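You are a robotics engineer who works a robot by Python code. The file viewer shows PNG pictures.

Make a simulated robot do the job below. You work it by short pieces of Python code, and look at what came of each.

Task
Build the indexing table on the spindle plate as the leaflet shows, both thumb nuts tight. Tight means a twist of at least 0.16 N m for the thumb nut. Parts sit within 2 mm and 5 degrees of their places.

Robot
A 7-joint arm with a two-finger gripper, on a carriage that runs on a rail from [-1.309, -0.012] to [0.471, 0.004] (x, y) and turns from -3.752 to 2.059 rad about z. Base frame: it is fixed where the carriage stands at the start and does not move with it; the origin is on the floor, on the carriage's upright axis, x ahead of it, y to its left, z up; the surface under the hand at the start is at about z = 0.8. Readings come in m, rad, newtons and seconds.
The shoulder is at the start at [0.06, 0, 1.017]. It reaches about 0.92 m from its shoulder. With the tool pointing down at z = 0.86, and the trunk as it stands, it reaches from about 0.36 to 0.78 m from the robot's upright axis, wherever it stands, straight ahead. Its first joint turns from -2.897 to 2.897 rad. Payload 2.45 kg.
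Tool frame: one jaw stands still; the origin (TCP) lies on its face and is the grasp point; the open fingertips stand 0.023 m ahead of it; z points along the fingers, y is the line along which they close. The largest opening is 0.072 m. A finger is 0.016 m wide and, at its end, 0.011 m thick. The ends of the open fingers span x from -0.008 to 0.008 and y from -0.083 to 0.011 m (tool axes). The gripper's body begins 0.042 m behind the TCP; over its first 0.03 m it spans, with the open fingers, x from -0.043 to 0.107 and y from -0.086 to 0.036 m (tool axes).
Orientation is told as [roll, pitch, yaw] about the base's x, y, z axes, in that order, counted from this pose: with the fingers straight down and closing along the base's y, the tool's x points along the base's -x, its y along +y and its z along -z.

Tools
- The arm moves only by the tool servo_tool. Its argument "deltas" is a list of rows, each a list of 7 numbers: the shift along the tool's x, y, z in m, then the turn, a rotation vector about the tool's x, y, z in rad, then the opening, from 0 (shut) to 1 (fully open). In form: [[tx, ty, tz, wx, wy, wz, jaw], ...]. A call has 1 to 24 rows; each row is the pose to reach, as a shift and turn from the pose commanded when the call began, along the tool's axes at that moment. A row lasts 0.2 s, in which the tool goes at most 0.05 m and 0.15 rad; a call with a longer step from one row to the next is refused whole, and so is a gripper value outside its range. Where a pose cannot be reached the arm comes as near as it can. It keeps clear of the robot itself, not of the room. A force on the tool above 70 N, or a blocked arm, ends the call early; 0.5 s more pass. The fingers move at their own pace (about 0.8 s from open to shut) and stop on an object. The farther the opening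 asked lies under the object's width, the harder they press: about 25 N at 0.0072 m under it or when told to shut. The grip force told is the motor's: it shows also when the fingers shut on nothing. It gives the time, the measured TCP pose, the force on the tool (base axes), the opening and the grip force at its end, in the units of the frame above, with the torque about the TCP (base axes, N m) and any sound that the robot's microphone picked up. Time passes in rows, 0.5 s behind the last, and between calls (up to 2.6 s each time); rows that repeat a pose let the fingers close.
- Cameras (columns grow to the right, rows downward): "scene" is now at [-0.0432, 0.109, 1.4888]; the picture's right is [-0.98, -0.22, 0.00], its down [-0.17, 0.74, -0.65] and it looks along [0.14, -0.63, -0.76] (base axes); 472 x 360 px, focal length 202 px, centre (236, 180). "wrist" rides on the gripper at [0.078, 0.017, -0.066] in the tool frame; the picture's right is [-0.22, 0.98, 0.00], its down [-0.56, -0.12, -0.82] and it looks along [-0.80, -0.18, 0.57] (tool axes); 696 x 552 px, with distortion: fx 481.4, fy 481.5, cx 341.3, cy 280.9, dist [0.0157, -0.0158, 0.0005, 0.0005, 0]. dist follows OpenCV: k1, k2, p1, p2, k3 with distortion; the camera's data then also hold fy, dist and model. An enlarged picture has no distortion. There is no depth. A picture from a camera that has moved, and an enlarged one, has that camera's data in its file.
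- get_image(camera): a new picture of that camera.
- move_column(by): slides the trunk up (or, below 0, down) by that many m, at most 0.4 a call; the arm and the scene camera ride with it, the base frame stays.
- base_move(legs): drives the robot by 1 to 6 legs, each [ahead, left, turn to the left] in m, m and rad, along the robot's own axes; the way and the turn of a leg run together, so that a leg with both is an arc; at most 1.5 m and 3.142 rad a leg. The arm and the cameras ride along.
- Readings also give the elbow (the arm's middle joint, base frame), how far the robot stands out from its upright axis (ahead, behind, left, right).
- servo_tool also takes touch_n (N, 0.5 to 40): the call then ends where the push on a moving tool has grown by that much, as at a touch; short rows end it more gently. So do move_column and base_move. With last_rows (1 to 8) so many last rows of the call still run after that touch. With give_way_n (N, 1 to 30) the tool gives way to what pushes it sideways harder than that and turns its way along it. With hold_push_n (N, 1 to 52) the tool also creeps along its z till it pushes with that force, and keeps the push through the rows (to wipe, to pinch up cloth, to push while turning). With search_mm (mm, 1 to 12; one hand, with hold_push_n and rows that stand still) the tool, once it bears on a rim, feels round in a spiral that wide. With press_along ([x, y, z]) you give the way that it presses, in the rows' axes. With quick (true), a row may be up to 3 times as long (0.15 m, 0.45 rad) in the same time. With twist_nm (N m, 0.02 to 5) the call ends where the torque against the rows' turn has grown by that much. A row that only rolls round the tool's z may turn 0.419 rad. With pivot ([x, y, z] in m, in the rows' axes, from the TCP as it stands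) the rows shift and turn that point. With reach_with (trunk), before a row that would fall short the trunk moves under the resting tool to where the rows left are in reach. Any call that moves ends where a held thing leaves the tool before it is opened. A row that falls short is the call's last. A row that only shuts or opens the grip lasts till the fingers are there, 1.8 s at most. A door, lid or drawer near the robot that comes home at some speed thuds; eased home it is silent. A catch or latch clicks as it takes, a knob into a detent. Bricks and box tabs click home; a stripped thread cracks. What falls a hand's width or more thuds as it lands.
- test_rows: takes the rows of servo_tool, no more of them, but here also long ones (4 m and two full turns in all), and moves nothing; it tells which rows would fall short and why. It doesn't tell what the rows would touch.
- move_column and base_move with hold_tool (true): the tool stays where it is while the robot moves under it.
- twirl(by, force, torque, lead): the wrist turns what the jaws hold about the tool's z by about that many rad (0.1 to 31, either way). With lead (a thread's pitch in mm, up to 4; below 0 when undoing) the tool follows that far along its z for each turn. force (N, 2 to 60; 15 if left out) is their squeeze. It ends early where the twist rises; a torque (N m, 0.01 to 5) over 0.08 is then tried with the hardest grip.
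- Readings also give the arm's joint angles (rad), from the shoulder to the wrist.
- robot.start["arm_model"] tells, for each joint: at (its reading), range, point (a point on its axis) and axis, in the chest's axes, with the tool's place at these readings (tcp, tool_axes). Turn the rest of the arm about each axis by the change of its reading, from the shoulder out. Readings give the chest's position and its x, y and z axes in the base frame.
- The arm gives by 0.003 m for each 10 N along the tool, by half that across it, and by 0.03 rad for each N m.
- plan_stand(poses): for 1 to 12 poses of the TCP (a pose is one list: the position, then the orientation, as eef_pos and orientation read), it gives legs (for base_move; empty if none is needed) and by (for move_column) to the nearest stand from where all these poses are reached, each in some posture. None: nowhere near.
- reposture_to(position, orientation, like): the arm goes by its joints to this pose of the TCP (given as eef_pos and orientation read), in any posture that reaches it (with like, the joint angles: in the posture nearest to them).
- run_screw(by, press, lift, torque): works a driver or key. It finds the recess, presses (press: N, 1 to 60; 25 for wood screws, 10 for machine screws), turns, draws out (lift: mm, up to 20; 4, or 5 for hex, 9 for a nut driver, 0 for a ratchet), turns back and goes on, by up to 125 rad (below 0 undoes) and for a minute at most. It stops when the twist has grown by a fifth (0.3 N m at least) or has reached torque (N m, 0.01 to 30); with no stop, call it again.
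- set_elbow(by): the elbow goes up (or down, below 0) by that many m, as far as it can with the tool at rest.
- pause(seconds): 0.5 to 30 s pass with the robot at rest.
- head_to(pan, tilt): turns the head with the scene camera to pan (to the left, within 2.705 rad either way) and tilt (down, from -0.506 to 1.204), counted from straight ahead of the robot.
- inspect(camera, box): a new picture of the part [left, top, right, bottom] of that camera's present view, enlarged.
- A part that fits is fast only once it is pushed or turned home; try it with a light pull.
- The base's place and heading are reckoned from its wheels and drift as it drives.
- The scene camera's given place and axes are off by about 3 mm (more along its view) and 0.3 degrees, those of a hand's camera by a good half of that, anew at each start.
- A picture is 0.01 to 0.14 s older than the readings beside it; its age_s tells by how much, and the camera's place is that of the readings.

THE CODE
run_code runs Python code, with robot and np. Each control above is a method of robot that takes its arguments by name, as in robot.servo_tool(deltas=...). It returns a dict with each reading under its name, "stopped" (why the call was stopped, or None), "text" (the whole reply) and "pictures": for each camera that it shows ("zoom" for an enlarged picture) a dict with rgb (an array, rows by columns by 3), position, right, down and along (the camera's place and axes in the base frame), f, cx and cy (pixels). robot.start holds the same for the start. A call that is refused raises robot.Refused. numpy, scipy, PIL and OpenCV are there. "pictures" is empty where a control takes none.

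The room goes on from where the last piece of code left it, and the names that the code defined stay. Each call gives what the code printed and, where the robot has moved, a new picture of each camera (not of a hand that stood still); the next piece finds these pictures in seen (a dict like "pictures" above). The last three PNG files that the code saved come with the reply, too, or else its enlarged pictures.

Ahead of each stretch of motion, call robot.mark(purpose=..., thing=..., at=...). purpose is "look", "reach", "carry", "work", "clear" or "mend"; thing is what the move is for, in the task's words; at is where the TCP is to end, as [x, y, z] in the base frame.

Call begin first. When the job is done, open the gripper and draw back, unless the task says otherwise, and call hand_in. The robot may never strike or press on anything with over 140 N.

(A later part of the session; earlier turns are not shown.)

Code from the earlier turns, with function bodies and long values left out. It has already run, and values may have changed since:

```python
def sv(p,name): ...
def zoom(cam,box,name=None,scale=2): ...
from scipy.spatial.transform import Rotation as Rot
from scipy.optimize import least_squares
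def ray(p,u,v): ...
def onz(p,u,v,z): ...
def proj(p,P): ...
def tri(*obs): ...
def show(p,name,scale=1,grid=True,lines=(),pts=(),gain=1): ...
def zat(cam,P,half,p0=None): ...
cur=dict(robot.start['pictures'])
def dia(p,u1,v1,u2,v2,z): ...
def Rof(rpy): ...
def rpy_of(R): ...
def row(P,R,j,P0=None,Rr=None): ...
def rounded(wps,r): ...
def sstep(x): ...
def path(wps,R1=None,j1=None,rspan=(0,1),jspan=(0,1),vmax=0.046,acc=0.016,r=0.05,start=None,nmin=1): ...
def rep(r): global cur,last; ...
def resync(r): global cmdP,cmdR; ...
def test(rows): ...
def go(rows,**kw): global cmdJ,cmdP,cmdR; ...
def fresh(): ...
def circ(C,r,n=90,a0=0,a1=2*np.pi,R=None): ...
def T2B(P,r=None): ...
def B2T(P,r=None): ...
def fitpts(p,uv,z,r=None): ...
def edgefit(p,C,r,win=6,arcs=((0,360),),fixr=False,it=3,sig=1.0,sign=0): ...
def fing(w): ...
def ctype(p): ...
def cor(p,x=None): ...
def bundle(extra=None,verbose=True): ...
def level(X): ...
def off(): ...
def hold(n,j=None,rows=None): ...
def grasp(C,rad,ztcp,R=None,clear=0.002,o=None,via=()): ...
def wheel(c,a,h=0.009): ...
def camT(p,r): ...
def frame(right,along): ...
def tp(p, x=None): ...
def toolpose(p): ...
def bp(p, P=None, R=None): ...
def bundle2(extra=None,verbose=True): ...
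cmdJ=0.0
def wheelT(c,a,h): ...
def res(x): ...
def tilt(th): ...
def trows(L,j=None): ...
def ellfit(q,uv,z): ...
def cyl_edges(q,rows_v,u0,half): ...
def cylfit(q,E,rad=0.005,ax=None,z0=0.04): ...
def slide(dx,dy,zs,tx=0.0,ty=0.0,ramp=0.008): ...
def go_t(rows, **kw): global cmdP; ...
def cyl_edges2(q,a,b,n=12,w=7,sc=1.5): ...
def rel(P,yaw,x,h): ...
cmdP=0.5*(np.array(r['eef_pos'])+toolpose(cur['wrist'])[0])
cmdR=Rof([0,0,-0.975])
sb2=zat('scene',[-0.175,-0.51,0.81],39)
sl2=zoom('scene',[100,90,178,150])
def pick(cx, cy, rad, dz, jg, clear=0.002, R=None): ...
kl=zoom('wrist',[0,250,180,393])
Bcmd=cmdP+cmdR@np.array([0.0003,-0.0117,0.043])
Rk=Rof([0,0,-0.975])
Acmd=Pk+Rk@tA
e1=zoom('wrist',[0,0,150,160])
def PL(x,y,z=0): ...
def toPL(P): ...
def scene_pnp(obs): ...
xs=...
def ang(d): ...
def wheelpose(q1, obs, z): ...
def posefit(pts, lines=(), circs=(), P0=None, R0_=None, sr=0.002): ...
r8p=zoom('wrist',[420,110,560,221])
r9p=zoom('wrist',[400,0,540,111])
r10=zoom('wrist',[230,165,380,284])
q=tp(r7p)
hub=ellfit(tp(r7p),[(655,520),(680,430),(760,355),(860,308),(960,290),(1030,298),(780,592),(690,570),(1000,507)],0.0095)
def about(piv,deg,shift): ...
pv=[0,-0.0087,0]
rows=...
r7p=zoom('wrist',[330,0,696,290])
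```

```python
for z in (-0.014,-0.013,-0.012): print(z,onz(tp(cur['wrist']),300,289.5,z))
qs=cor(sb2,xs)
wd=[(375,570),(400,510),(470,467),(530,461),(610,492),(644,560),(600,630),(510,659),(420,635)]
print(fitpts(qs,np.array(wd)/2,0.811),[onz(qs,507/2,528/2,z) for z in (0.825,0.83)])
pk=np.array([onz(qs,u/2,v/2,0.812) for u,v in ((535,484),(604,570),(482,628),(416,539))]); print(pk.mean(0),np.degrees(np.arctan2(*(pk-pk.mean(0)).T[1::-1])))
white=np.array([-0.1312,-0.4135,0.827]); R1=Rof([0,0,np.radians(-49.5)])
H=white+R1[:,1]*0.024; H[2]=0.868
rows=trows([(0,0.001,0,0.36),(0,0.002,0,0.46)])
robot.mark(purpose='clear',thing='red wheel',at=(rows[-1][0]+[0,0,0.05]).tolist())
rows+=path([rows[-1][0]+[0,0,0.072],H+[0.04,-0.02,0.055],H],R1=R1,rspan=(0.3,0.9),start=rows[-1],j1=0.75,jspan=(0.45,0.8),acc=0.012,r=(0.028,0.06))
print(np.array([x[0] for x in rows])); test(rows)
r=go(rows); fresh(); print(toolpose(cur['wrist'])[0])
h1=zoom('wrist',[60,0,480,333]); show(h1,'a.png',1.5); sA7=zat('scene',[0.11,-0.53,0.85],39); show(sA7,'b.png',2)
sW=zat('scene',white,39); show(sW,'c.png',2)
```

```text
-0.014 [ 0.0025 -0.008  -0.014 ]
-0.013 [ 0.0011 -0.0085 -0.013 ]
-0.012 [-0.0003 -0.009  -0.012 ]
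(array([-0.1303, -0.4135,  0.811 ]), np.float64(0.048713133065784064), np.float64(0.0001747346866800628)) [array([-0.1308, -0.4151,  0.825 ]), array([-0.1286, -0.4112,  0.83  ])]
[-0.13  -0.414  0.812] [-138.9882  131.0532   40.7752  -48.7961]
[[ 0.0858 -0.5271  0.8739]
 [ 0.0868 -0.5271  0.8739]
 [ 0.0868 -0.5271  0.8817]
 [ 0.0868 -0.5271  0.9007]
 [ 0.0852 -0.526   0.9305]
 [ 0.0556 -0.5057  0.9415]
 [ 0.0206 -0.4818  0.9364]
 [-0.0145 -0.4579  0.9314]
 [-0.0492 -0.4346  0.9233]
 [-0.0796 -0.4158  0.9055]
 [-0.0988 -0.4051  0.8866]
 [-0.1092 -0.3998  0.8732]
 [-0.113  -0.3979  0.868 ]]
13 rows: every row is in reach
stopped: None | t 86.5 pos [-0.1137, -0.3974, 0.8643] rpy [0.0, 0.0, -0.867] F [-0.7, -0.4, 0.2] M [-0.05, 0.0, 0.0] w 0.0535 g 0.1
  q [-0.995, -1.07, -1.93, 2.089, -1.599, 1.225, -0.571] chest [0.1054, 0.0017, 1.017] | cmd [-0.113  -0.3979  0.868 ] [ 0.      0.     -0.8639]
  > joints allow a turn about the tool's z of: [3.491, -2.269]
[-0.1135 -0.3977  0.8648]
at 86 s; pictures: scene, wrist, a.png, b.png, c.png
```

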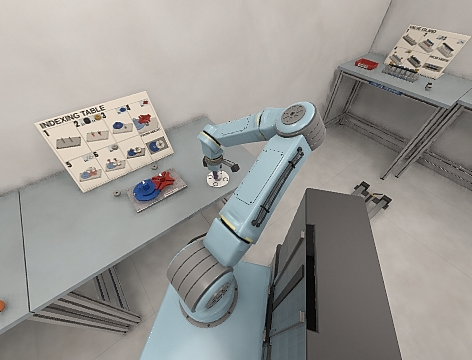

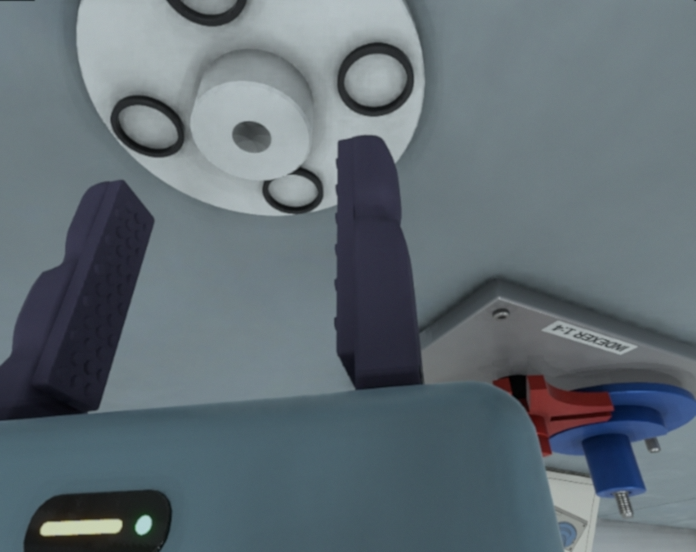

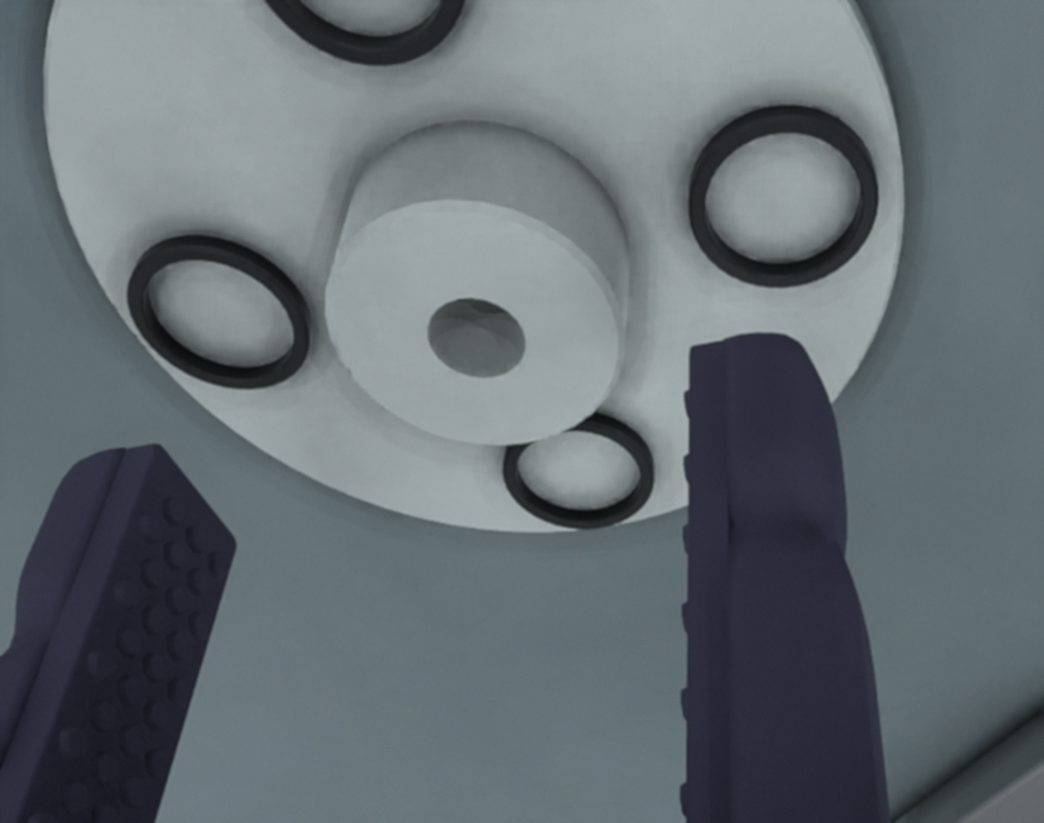

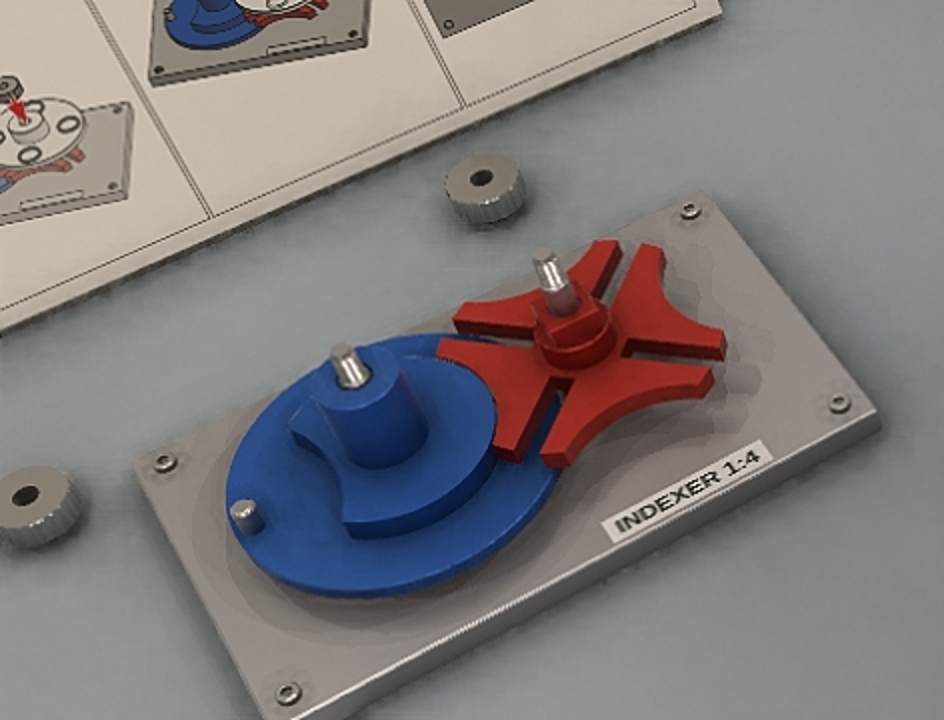

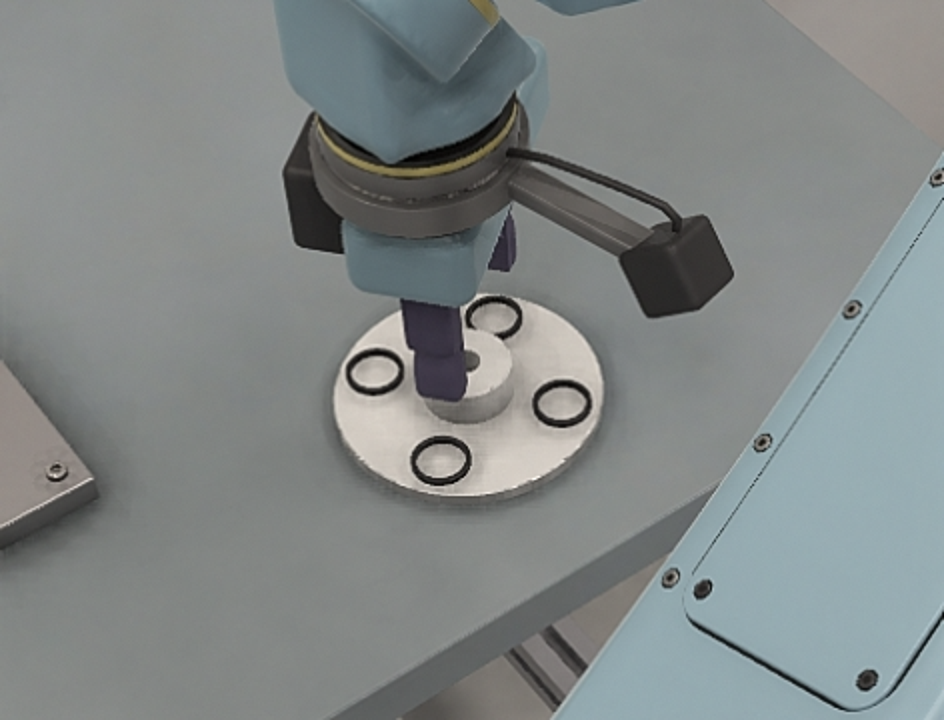

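```python
cmdP[2]=0.8653
q=tp(h1)
hole=[(428,332),(440,308),(470,298),(508,310),(525,342),(513,367),(483,377),(444,363)]
top=[(325,300),(345,240),(400,207),(460,199),(540,215),(600,270),(623,340),(590,410),(490,444),(400,422),(345,365)]
foot=[(358,178),(400,138),(470,121),(550,140),(610,195),(630,250)]
disc=[(50,10),(47,140),(85,260),(200,405),(330,490),(470,530),(660,517),(850,380),(900,250),(895,100)]
for z in (0.040,0.042,0.044): print(z,ellfit(q,hole,z)[:2],ellfit(q,top,z)[:2])
for z in (0.054,0.056,0.058,0.060):
    C,rr,e=ellfit(q,disc,z); print(z,'foot',ellfit(q,foot,z)[:2],'disc',C,rr)
def ringc(q,uv,z,sc=1.5):
    # centre of a dark ring: pixels back-projected onto its mid plane
    img=np.asarray(q['rgb']).astype(float).mean(2); c=onz(q,uv[0]/sc,uv[1]/sc,z)
    for it in range(2):
        vv,uu=np.nonzero(img<75); x=(uu+.5-q['cx'])/q['f']; y=(vv+.5-q['cy'])/q['f']
        d=np.outer(x,q['right'])+np.outer(y,q['down'])+q['along']; P=q['position']+d*((z-q['position'][2])/d[:,2])[:,None]
        m=np.linalg.norm(P-c,axis=1)<0.0135; P=P[m][:,:2]
        s=least_squares(lambda x:np.linalg.norm(P-x[:2],axis=1)-x[2],[*c[:2],0.01],x_scale=.001); c=np.r_[s.x[:2],z]
    return c,s.x[2]
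for z in (0.055,0.057):
    L=[ringc(q,uv,z) for uv in ((218,312),(783,196),(578,471))]; print(L,ang(L[1][0]-L[0][0]),(L[1][0]+L[0][0])/2,ang(L[2][0]-(L[1][0]+L[0][0])/2))
hs=zoom('wrist',[480,330,696,530]); show(hs,'a.png',1.5,gain=1.3)
```

```text
0.04 (array([ 0.0009, -0.0251,  0.04  ]), np.float64(0.005340626424880823)) (array([ 0.0016, -0.0249,  0.04  ]), np.float64(0.016297258445465514))
0.042 (array([-0.0005, -0.0259,  0.042 ]), np.float64(0.005439152737760178)) (array([ 0.0002, -0.0257,  0.042 ]), np.float64(0.01659789884573272))
0.044 (array([-0.002 , -0.0267,  0.044 ]), np.float64(0.005537676857619379)) (array([-0.0012, -0.0265,  0.044 ]), np.float64(0.016898535644927933))
0.054 foot (array([ 0.0016, -0.0247,  0.054 ]), np.float64(0.01643808739314705)) disc [ 0.0018 -0.0246  0.054 ] 0.04787293453998007
0.056 foot (array([ 0.0003, -0.0254,  0.056 ]), np.float64(0.016707187739304002)) disc [ 0.0005 -0.0253  0.056 ] 0.04865535525729017
0.058 foot (array([-0.0009, -0.0261,  0.058 ]), np.float64(0.016976292849817175)) disc [-0.0007 -0.026   0.058 ] 0.0494377638543808
0.06 foot (array([-0.0022, -0.0268,  0.06  ]), np.float64(0.017245404746499344)) disc [-0.002  -0.0267  0.06  ] 0.050220160870350895
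[(array([ 0.0002, -0.0604,  0.055 ]), np.float64(0.009727703993577514)), (array([0.0005, 0.0097, 0.055 ]), np.float64(0.009717892300937935)), (array([-0.035 , -0.0253,  0.055 ]), np.float64(0.009707332564312394))] 89.75 [ 0.0003 -0.0254  0.055 ] 179.93
[(array([-0.0011, -0.0617,  0.057 ]), np.float64(0.009885532421647775)), (array([-0.0008,  0.0096,  0.057 ]), np.float64(0.009875561529585169)), (array([-0.0368, -0.026 ,  0.057 ]), np.float64(0.009864830461311027))] 89.75 [-0.0009 -0.0261  0.057 ] 179.93
at 86 s; pictures: a.png
```

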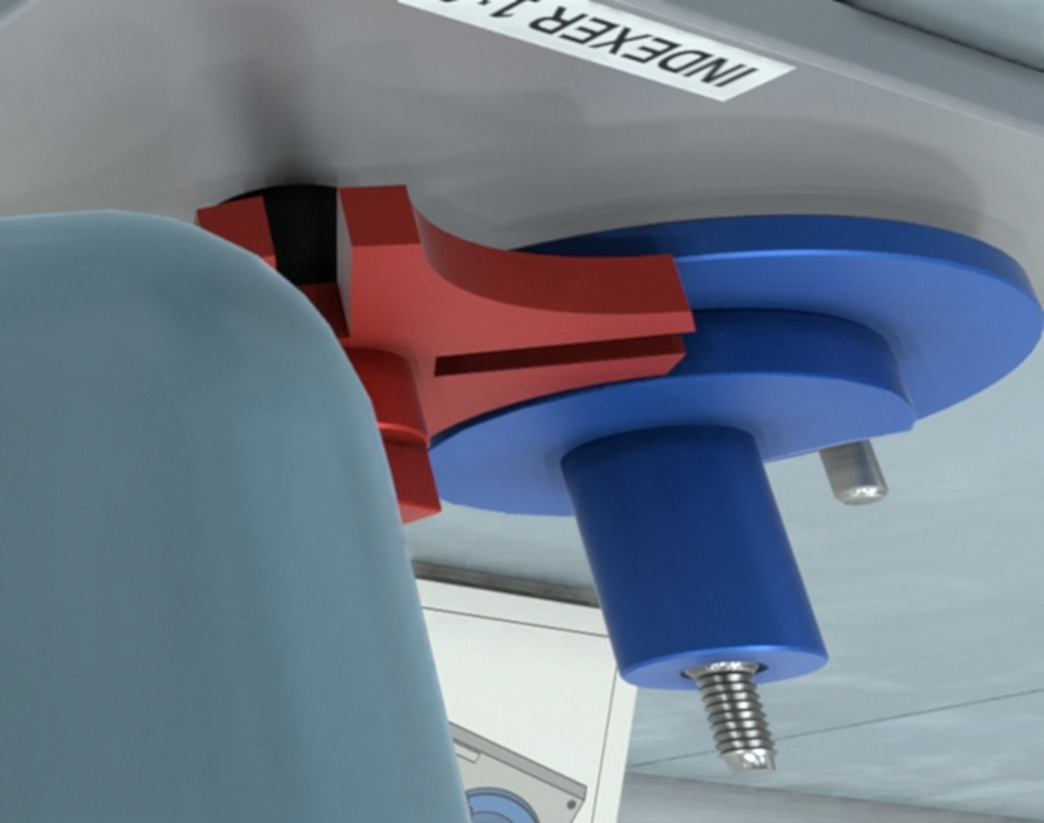

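```python
rows=pick(-0.0007,-0.026,0.017,0.0312,0.39,clear=0.0025)
robot.mark(purpose='reach',thing='white table',at=rows[-1][0].tolist())
r=go(rows); fresh(); h2=zoom('wrist',[50,0,510,365]); show(h2,'a.png',1.5)
```

```text
stopped: None | t 88.6 pos [-0.1201, -0.4066, 0.8355] rpy [0.002, 0.0, -0.867] F [0.6, -0.1, -0.6] M [0.02, -0.03, 0.02] w 0.0333 g 15.0
  q [-1.021, -1.131, -1.977, 2.058, -1.658, 1.211, -0.553] chest [0.1054, 0.0017, 1.0163] | cmd [-0.1195 -0.4044  0.8341] [ 0.      0.     -0.8639]
  > joints allow a turn about the tool's z of: [3.665, -2.443]
at 89 s; pictures: scene, wrist, a.png
```

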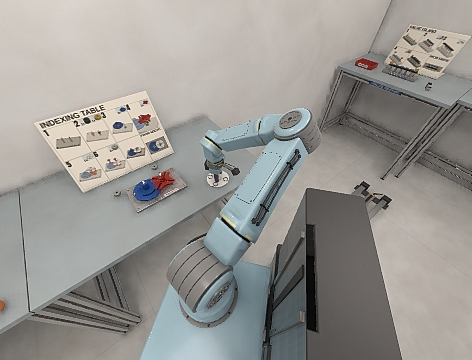

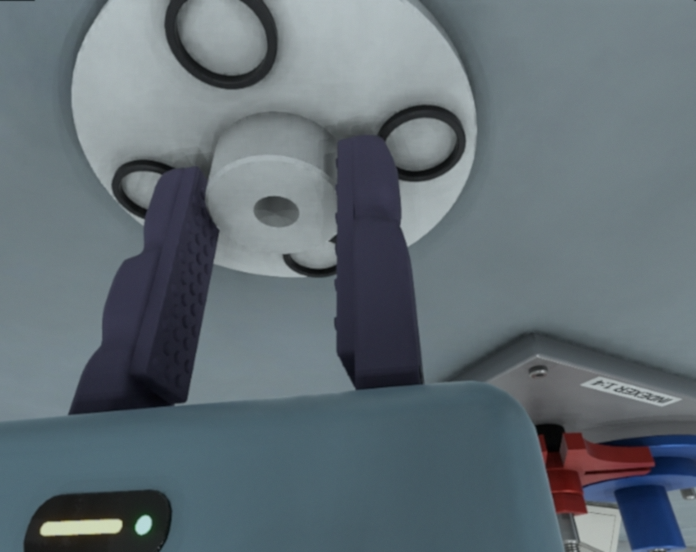

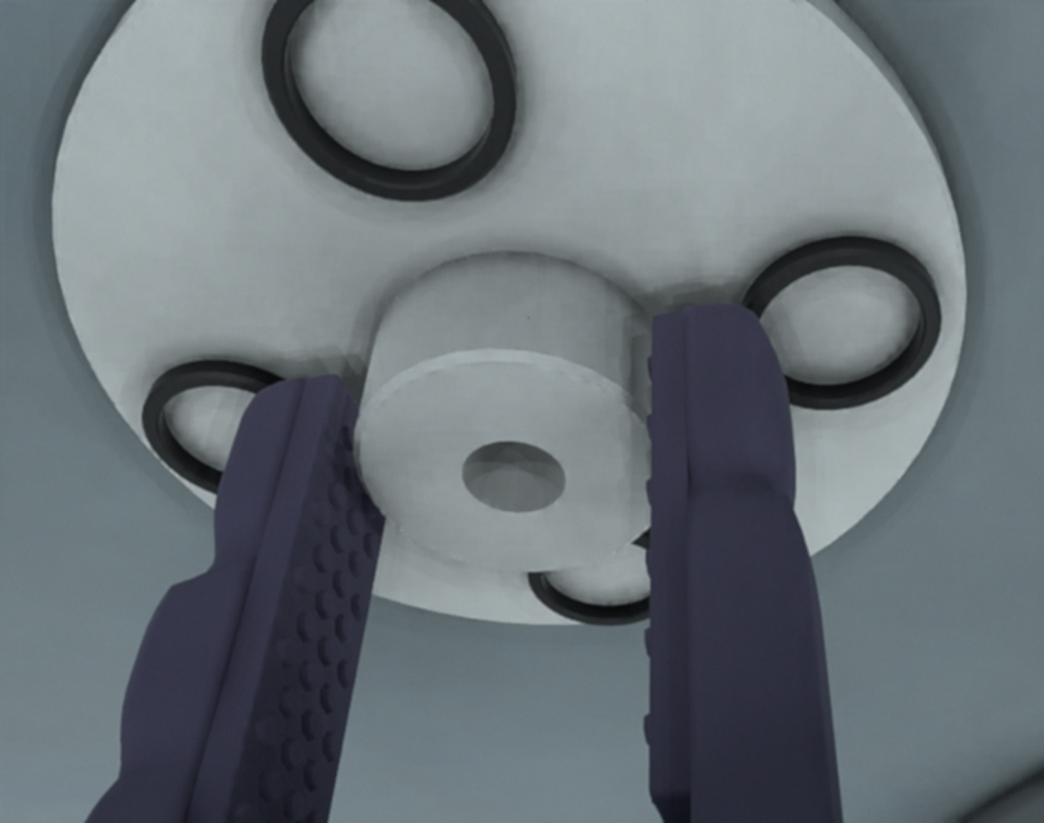

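```python
q=tp(h2)
hole=[(462,472),(478,449),(512,441),(549,453),(566,480),(551,504),(517,512),(480,500)]
disc=[(52,200),(75,100),(115,15),(70,320),(130,425),(400,602),(530,625),(830,543),(920,450),(966,290),(935,160)]
for z in (0.011,0.012,0.013): print(z,ellfit(q,hole,z)[:2],ellfit(q,disc,z+0.015)[:2])
def ringc2(q,pts,z): return ellfit(q,pts,z)[0]
zr=0.026
c1=ringc(q,(392,60),zr)[0]
c2=ellfit(q,[(755,297),(790,263),(850,250),(905,268),(932,315),(905,370),(835,397),(800,393)],zr)[0]
c3=ellfit(q,[(265,380),(215,373),(170,385),(153,420),(172,457),(210,480)],zr)[0]
print(c1,c2,c3,ang(c2-c3),ang(c1-(c2+c3)/2),(c2+c3)/2)
```

```text
0.011 (array([ 0.0001, -0.0158,  0.011 ]), np.float64(0.005408809201456074)) (array([ 0.001 , -0.0156,  0.026 ]), np.float64(0.04844700238452781))
0.012 (array([-0.0009, -0.0163,  0.012 ]), np.float64(0.005477028120068269)) (array([ 0.0002, -0.016 ,  0.027 ]), np.float64(0.04896082821297123))
0.013 (array([-0.0019, -0.0167,  0.013 ]), np.float64(0.005545246551451741)) (array([-0.0007, -0.0163,  0.028 ]), np.float64(0.04947465561809569))
[ 0.0348 -0.0163  0.026 ] [-0.0002  0.0194  0.026 ] [-0.0011 -0.0516  0.026 ] 89.27 -0.27 [-0.0007 -0.0161  0.026 ]
at 89 s; pictures: none, as the robot has not moved
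```

```python
inh=np.array([-0.0006,-0.0163,0.0345]); R1=Rof([0,0,np.radians(-89.9)])
H=Bcmd+[0.0004,-0.0005,0.008]-R1@inh
rows=path([cmdP+[0.015,-0.008,0.112],H+[-0.028,0.016,0.015],H],R1=R1,rspan=(0.2,0.85),r=0.06,vmax=0.034,acc=0.009)
print(np.array([x[0] for x in rows])); test(rows)
robot.mark(purpose='carry',thing='white table',at=[H[0],H[1],0.8815])
r=go(rows); fresh(); print(toolpose(cur['wrist'])[0],rpy_of(toolpose(cur['wrist'])[1]))
h3=zoom('wrist',[50,0,510,365]); show(h3,'a.png',1.5)
h4=zoom('wrist',[456,0,696,190]); show(h4,'b.png',1.5,gain=1.3)
sA8=zat('scene',[0.11,-0.53,0.86],39); show(sA8,'c.png',2)
```

```text
[[-0.1187 -0.4049  0.8403]
 [-0.1166 -0.4059  0.8554]
 [-0.1134 -0.4077  0.8793]
 [-0.1062 -0.4117  0.9113]
 [-0.0868 -0.4227  0.9361]
 [-0.0587 -0.439   0.9443]
 [-0.0293 -0.456   0.9436]
 [-0.     -0.473   0.9426]
 [ 0.0293 -0.4899  0.9412]
 [ 0.057  -0.506   0.9375]
 [ 0.0767 -0.5173  0.9323]
 [ 0.0885 -0.5241  0.9276]
 [ 0.0928 -0.5265  0.9254]]
13 rows: every row is in reach
stopped: None | t 91.7 pos [0.0922, -0.5267, 0.927] rpy [-0.001, 0.002, -1.567] F [0.4, 0.3, -0.3] M [0.0, -0.01, 0.03] w 0.0333 g 14.8
  q [-1.546, -1.011, -1.871, 1.894, -1.473, 1.365, 0.421] chest [0.1053, 0.0017, 1.0167] | cmd [ 0.0928 -0.5265  0.9254] [ 0.      0.     -1.5691]
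  > joints allow a turn about the tool's z of: [2.618, -3.316]
[ 0.0929 -0.5278  0.9266] [-0.0005  0.0005 -1.5638]
at 92 s; pictures: scene, wrist, a.png, b.png, c.png
```

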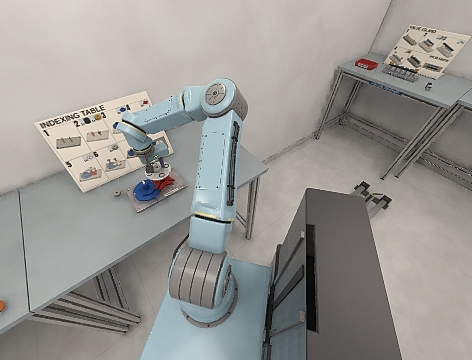

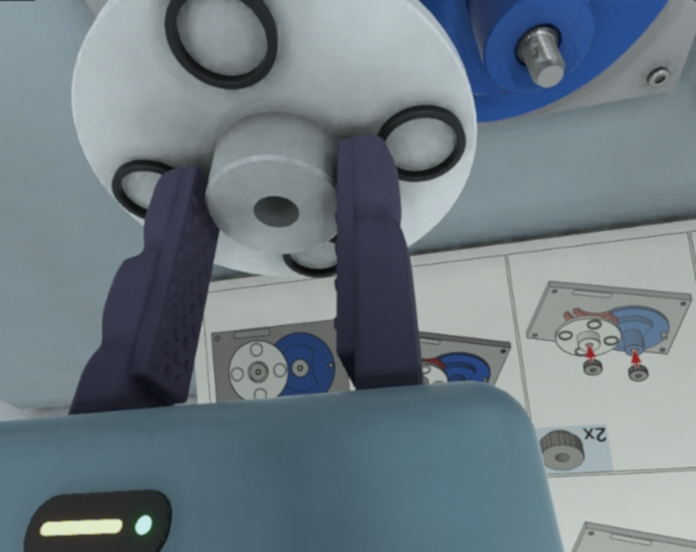

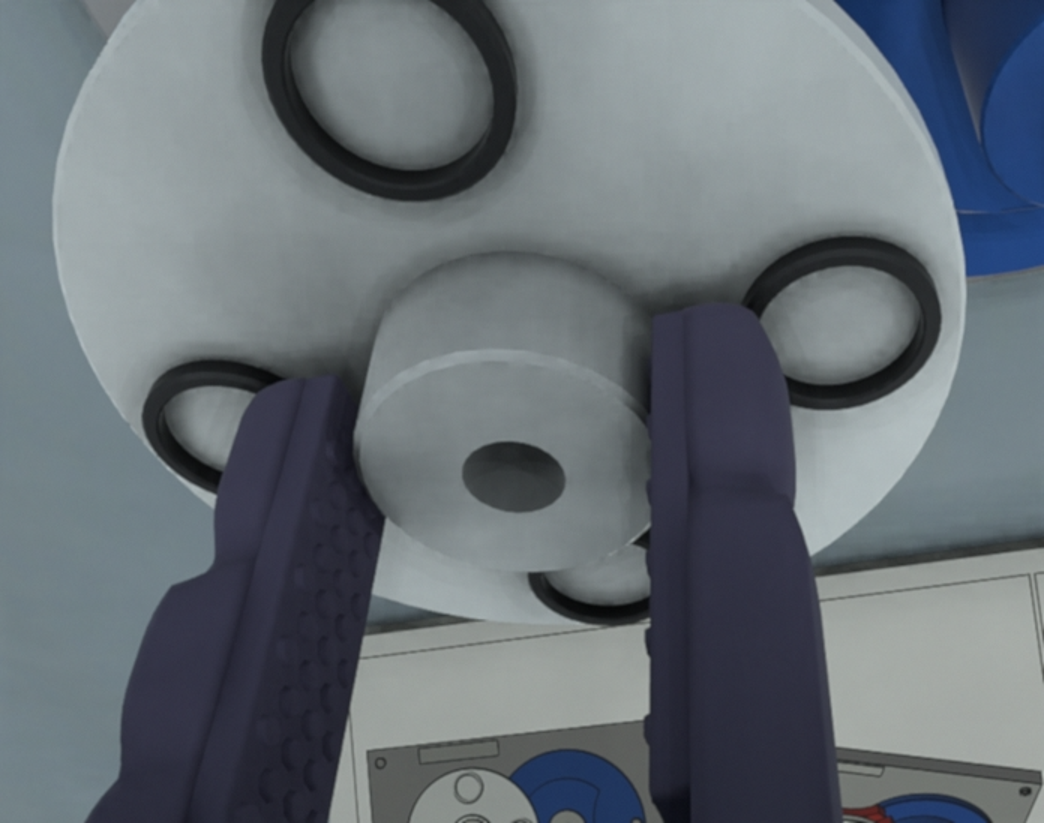

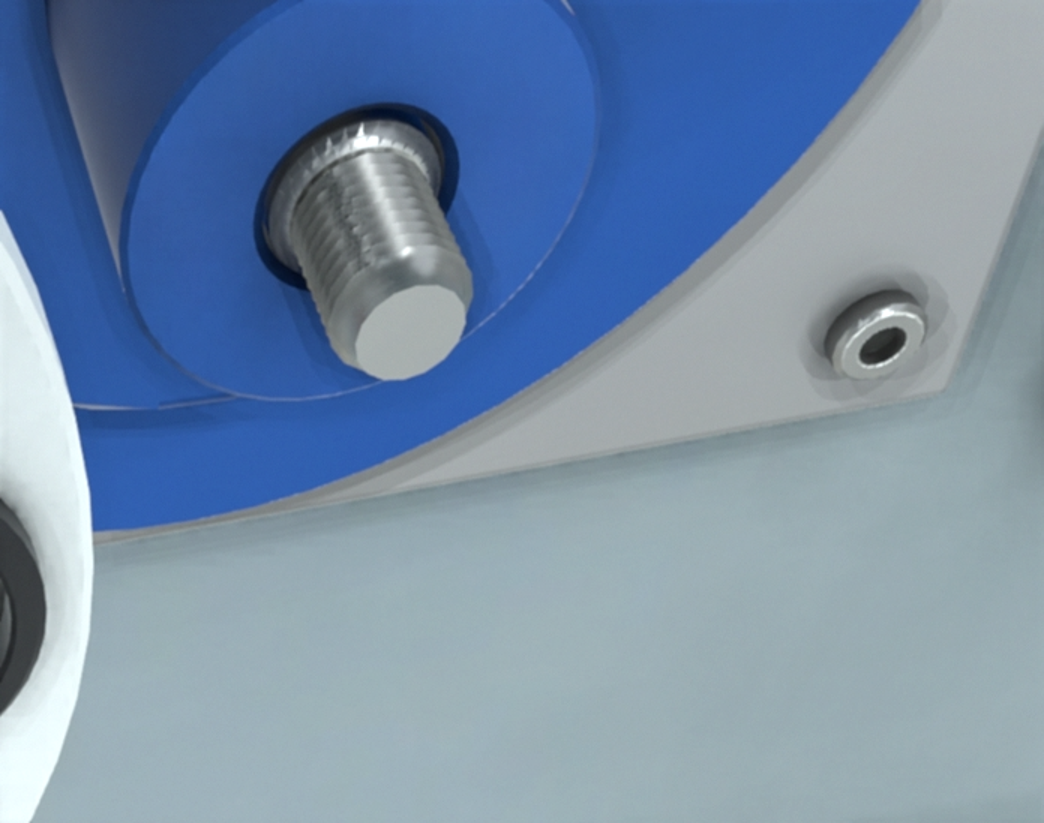

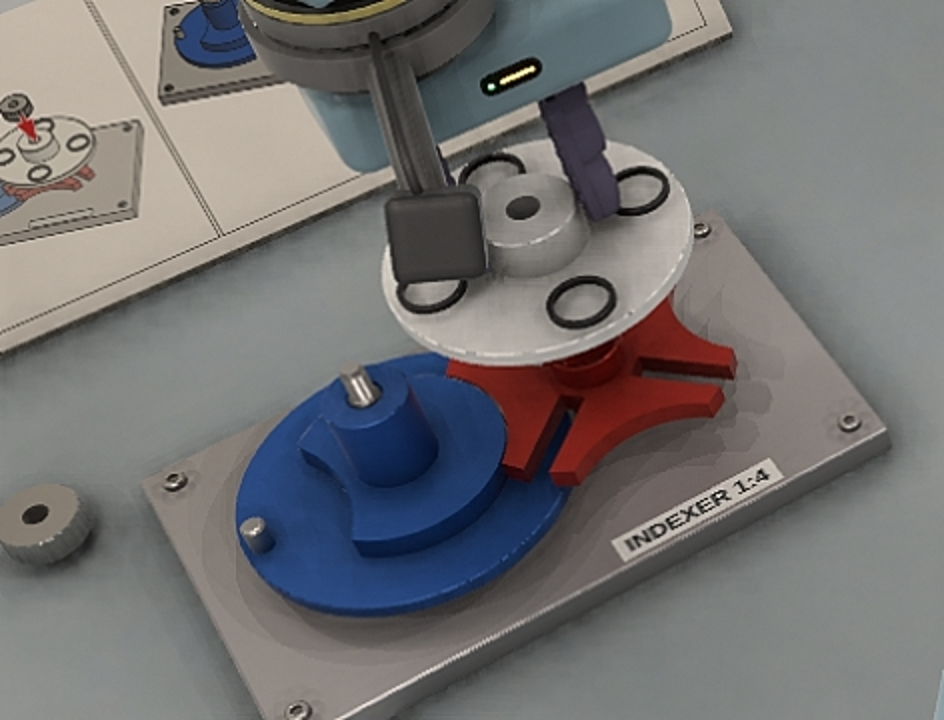

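```python
P,R=posefit([(h4,Acmd,411,332),(h4,PL(.1,-.06,.003),882,347)],[(h4,-0.0695,[(100,545),(500,474),(935,394)])],[(h4,PL(.035,0,.0575),0.014,[(120,240),(155,345),(290,400),(500,308),(580,200),(598,90),(165,115),(260,15)])])
print('bore',toPL(P+R@inh),'yaw',np.degrees(rpy_of(R)))
qs=cor(sA8,xs); print('scene',toPL(onz(qs,522/2,208/2,P[2]-0.0125)))
qs=cor(sA7,xs)
tips=np.array([onz(qs,u/2,v/2,0.8365) for u,v in ((455,319),(438,340),(502,448),(543,452),(712,370),(723,336),(641,244),(621,240))])
print([ang(toPL(t)-[-0.035,0,0]) for t in tips])
```

```text
pose fit [-0.      0.0004  0.0005  0.0012  0.0008  0.0079] [-0.   0.3  0.3  0.6  0.4  1.6  0.3  0.1 -0.2 -1.8  0.2 -0.3  0.3  0.1 -0.5 -0.3 -0.3  0.2 -0.3 -0.5  0.2]
bore [-0.0347 -0.0003  0.0804] yaw [ -0.0466   0.0682 -89.4448]
scene [-0.0343 -0.0013  0.1024]
[-50.92, -39.14, 33.93, 50.82, 128.32, 146.45, -140.1, -130.87]
at 92 s; pictures: none, as the robot has not moved
```

```python
d=cmdR.T@np.array([-0.0003,0.0004,0]); pv=[inh[0],inh[1],0]
zs=[0.003,0.008,0.013,0.017,0.021,0.025,0.0285,0.031,0.033,0.035,0.037,0.039,0.041,0.0427,0.0442,0.0457,0.0472,0.0487]
rows=[about(pv,0.4,(d[0],d[1],z)) for z in zs]
robot.mark(purpose='carry',thing='white table',at=[*rows[-1][0][:2],0.8815])
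r=go_t(rows,touch_n=7); fresh(); print(toolpose(cur['wrist'])[0],cmdP)
h5=zoom('wrist',[190,150,380,301]); show(h5,'a.png',1.5,gain=1.2)
sA9=zat('scene',[0.11,-0.53,0.85],39); show(sA9,'b.png',2)
```

```text
stopped: stopped in row 11: the force on the tool changed by as much as was asked; the commanded pose now lies on the row's line, as far along as the tool got | t 94.4 pos [0.0914, -0.5258, 0.8933] rpy [0.002, 0.005, -1.576] F [2.2, 3.2, -1.9] M [0.07, -0.08, -0.07] w 0.0333 g 14.6
  q [-1.564, -1.058, -1.918, 1.911, -1.515, 1.314, 0.48] chest [0.1055, 0.0018, 1.0166] | cmd [ 0.0914 -0.5258  0.8933] [ 0.     0.    -1.576]
  > joints allow a turn about the tool's z of: [2.443, -3.491]
  > stopped in row 11: the force on the tool changed by as much as was asked; the commanded pose now lies on the row's line, as far along as the tool got
[ 0.0919 -0.526   0.8935] [ 0.0925 -0.5262  0.8918]
at 94 s; pictures: scene, wrist, a.png, b.png
```

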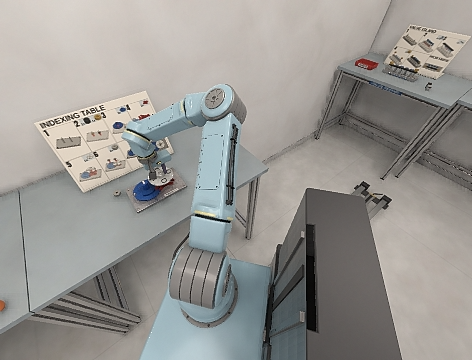

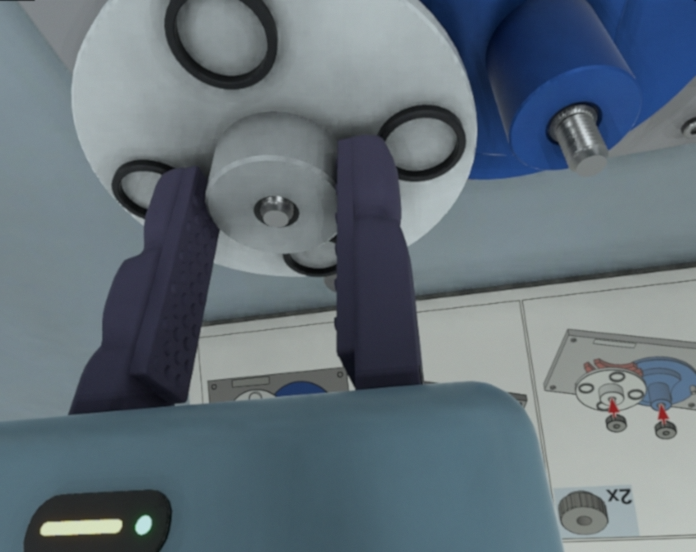

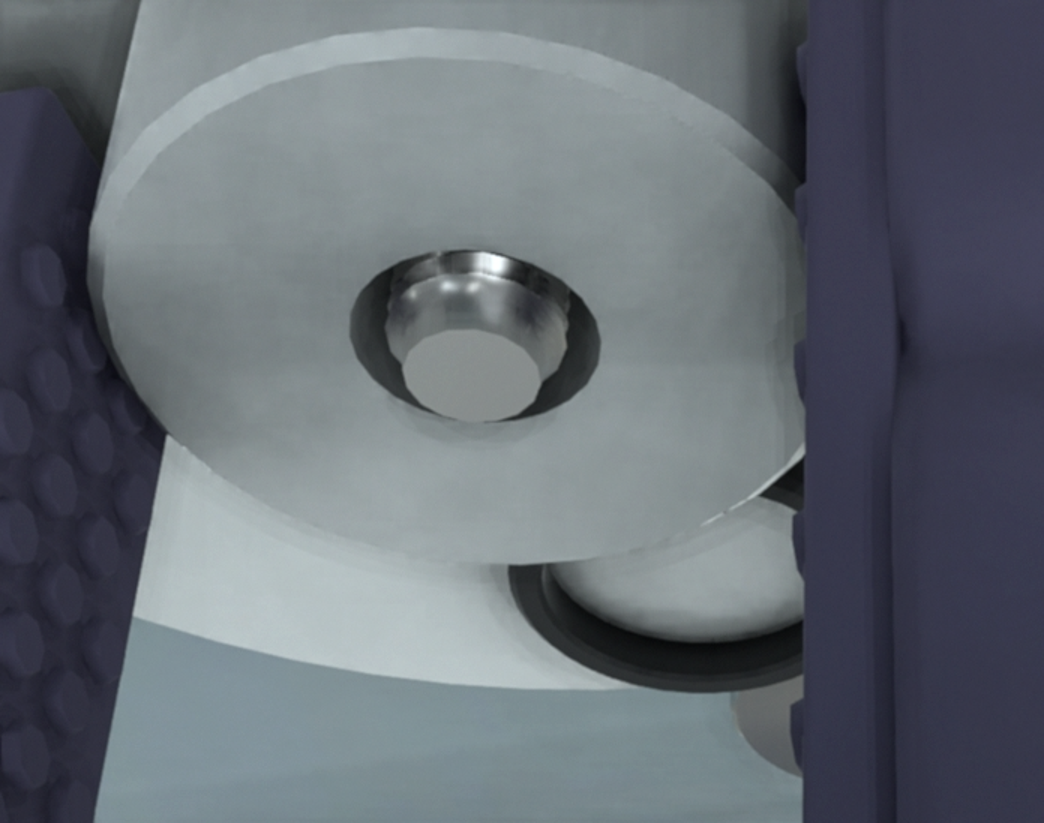

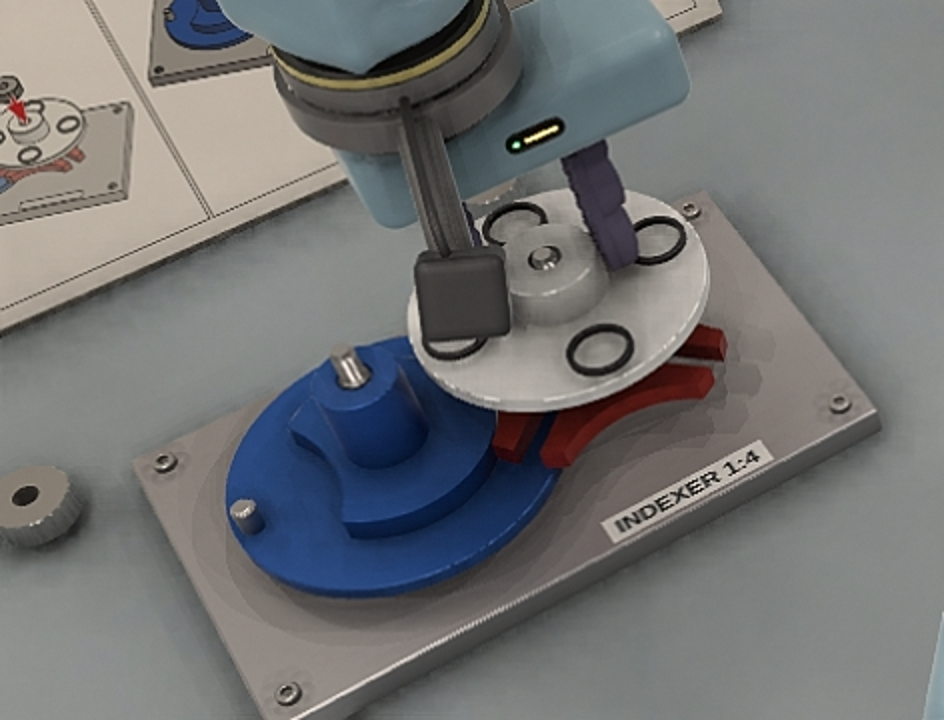

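```python
q=tp(h5)
print(ellfit(q,[(349,325),(385,272),(465,250),(555,277),(600,345),(570,397),(530,416),(380,385)],0.0125)[:2])
for z in (0.0095,0.010,0.0105,0.011): print(z,ellfit(q,[(402,370),(420,340),(465,329),(515,342),(542,382),(522,412),(480,422),(425,406)],z)[:2])
d=cmdR.T@np.array([0.0005,0.0007,0])
zs=[0.0003,0.0015,0.003,0.0045,0.006,0.0075,0.009,0.0105,0.012,0.0135,0.015]
rows=[about(pv,0,(d[0],d[1],z)) for z in zs]
r=go_t(rows,touch_n=9); fresh(); print(toolpose(cur['wrist'])[0],cmdP)
h6=zoom('wrist',[190,150,380,301]); show(h6,'a.png',1.5,gain=1.2)
sA10=zat('scene',[0.11,-0.53,0.85],39); show(sA10,'b.png',2)
```

```text
(array([-0.0015, -0.0166,  0.0125]), np.float64(0.005509768935229839))
0.0095 (array([-0.0007, -0.0162,  0.0095]), np.float64(0.0030126678721447806))
0.01 (array([-0.0012, -0.0164,  0.01  ]), np.float64(0.0030320395735605136))
0.0105 (array([-0.0017, -0.0166,  0.0105]), np.float64(0.003051411319423495))
0.011 (array([-0.0022, -0.0168,  0.011 ]), np.float64(0.0030707831099325406))
stopped: stopped in row 11: the force on the tool changed by as much as was asked; the commanded pose now lies on the row's line, as far along as the tool got | t 97.4 pos [0.0934, -0.525, 0.8828] rpy [-0.002, 0.001, -1.575] F [1.7, 2.1, 0.5] M [0.04, -0.01, -0.06] w 0.0333 g 14.7
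  q [-1.569, -1.072, -1.934, 1.918, -1.534, 1.295, 0.503] chest [0.1054, 0.0018, 1.0166] | cmd [ 0.0934 -0.525   0.8828] [ 0.     0.    -1.576]
  > joints allow a turn about the tool's z of: [2.443, -3.491]
  > stopped in row 11: the force on the tool changed by as much as was asked; the commanded pose now lies on the row's line, as far along as the tool got
[ 0.0928 -0.5266  0.8827] [ 0.093  -0.5255  0.8813]
at 97 s; pictures: scene, wrist, a.png, b.png
```

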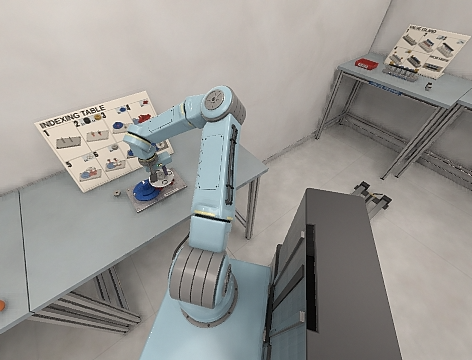

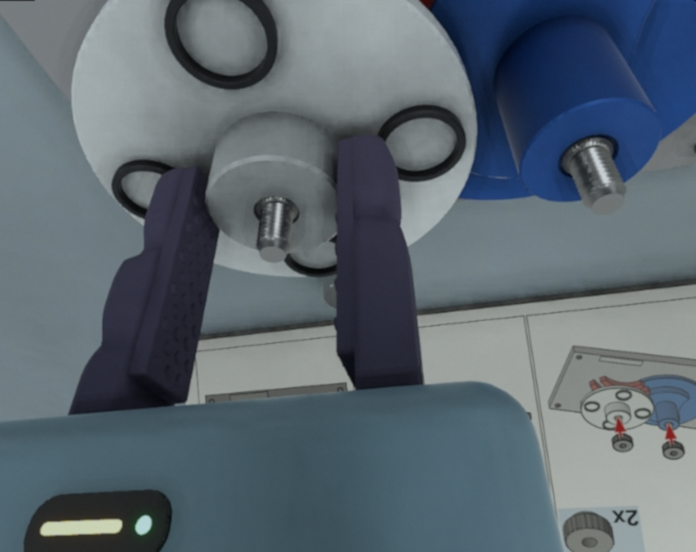

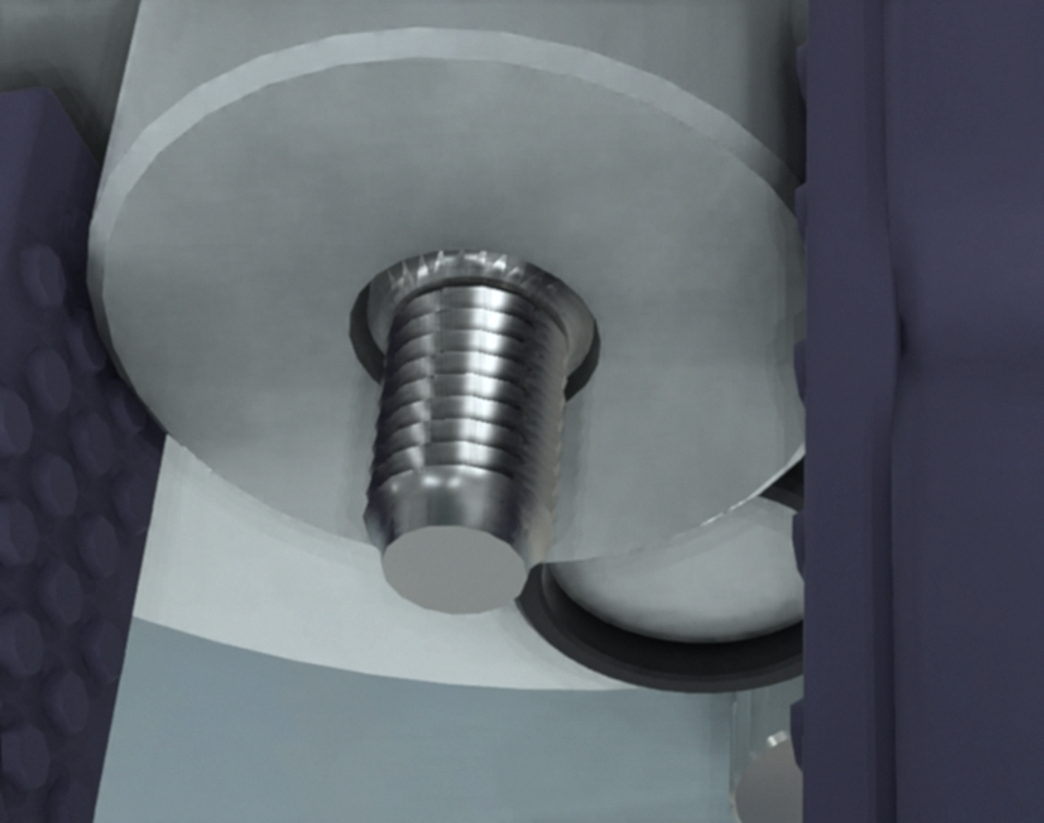

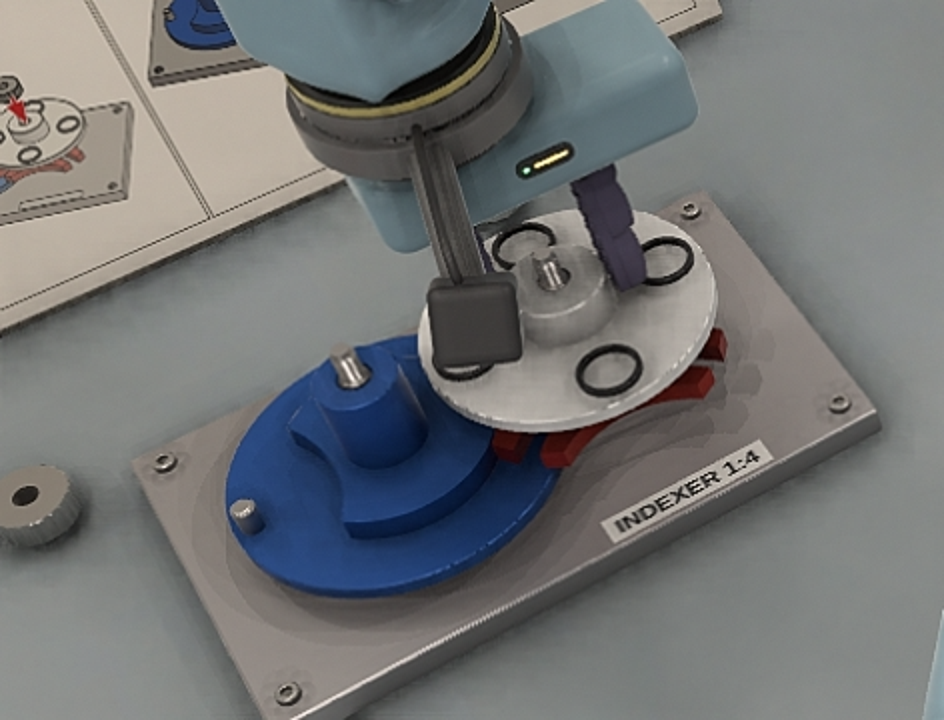

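```python
# leaflet plane from two wrist views and the scene view
qa=bp(h3,np.array([0.0928,-0.5261,0.926]),Rof([0,0,np.radians(-89.5)]))
Pk_=np.array([0.0859,-0.5203,0.926]); qk=bp(kl,Pk_,Rk)
print(tri((qk,76/1.5,139/1.5),(qa,380/1.5,762/1.5),(cor(sl2,xs),815/2,684/2)))
print(tri((qk,321/1.5,446/1.5),(cor(sl2,xs),727/2,652/2)))
print(tri((qk,640/1.5,497/1.5),(cor(sl2,xs),659/2,680/2)))
nut2=onz(bp(e1,np.array([0.1567,-0.5164,0.9357]),Rof([0,0,-0.797])),264/1.5,686/1.5,0.815); print(nut2,onz(cor(sA7,xs),481/2,178/2,0.8155))
```

```text
(array([-0.032 , -0.7094,  0.8405]), [0.72, 0.32, 0.86])
(array([-0.006 , -0.7246,  0.8603]), [0.72, 0.72])
(array([ 0.0225, -0.7262,  0.8591]), [0.55, 0.55])
[ 0.068  -0.6492  0.815 ] [ 0.0699 -0.6491  0.8155]
at 97 s; pictures: none, as the robot has not moved
```

```python
nut2=np.array([0.0686,-0.6492,0.815]); R1=Rof([0,0,np.radians(-55)])
H=nut2+R1[:,1]*0.019; H[2]=0.856
rows=trows([(0.0003,0.0012,0,0.56),(0.0003,0.0022,0,0.62)])
robot.mark(purpose='clear',thing='white table',at=(rows[-1][0]+[0,0,0.04]).tolist())
rows+=path([rows[-1][0]+[0,0,0.058],H+[0,0.012,0.07],H],R1=R1,rspan=(0.25,0.8),start=rows[-1],j1=0.6,acc=0.010,r=(0.022,0.05))
print(np.array([x[0] for x in rows])); test(rows)
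robot.mark(purpose='reach',thing='thumb nut',at=[H[0]-0.004,H[1]-0.003,0.827])
r=go(rows); fresh(); print(toolpose(cur['wrist'])[0])
n1=zoom('wrist',[185,45,375,196]); show(n1,'a.png',1.5,gain=1.3)
sA11=zat('scene',[0.11,-0.55,0.85],39); show(sA11,'b.png',2)
```

```text
[[ 0.0942 -0.5252  0.8813]
 [ 0.0952 -0.5252  0.8813]
 [ 0.0952 -0.5252  0.8868]
 [ 0.0952 -0.5252  0.9003]
 [ 0.0952 -0.5255  0.9216]
 [ 0.0929 -0.5462  0.9365]
 [ 0.089  -0.5821  0.9316]
 [ 0.0856 -0.6146  0.9166]
 [ 0.0843 -0.6303  0.8931]
 [ 0.0842 -0.6354  0.8732]
 [ 0.0842 -0.6375  0.8607]
 [ 0.0842 -0.6383  0.856 ]]
12 rows: every row is in reach
stopped: None | t 100.4 pos [0.0838, -0.639, 0.858] rpy [-0.005, -0.002, -0.96] F [-0.2, 0.1, -0.1] M [0.03, 0.02, 0.02] w 0.0432 g 0.1
  q [-1.768, -1.208, -2.03, 1.466, -1.532, 1.401, -0.386] chest [0.1053, 0.0017, 1.0167] | cmd [ 0.0842 -0.6383  0.856 ] [ 0.      0.     -0.9599]
  > joints allow a turn about the tool's z of: [3.316, -2.618]
[ 0.0838 -0.6393  0.8577]
at 100 s; pictures: scene, wrist, a.png, b.png
```

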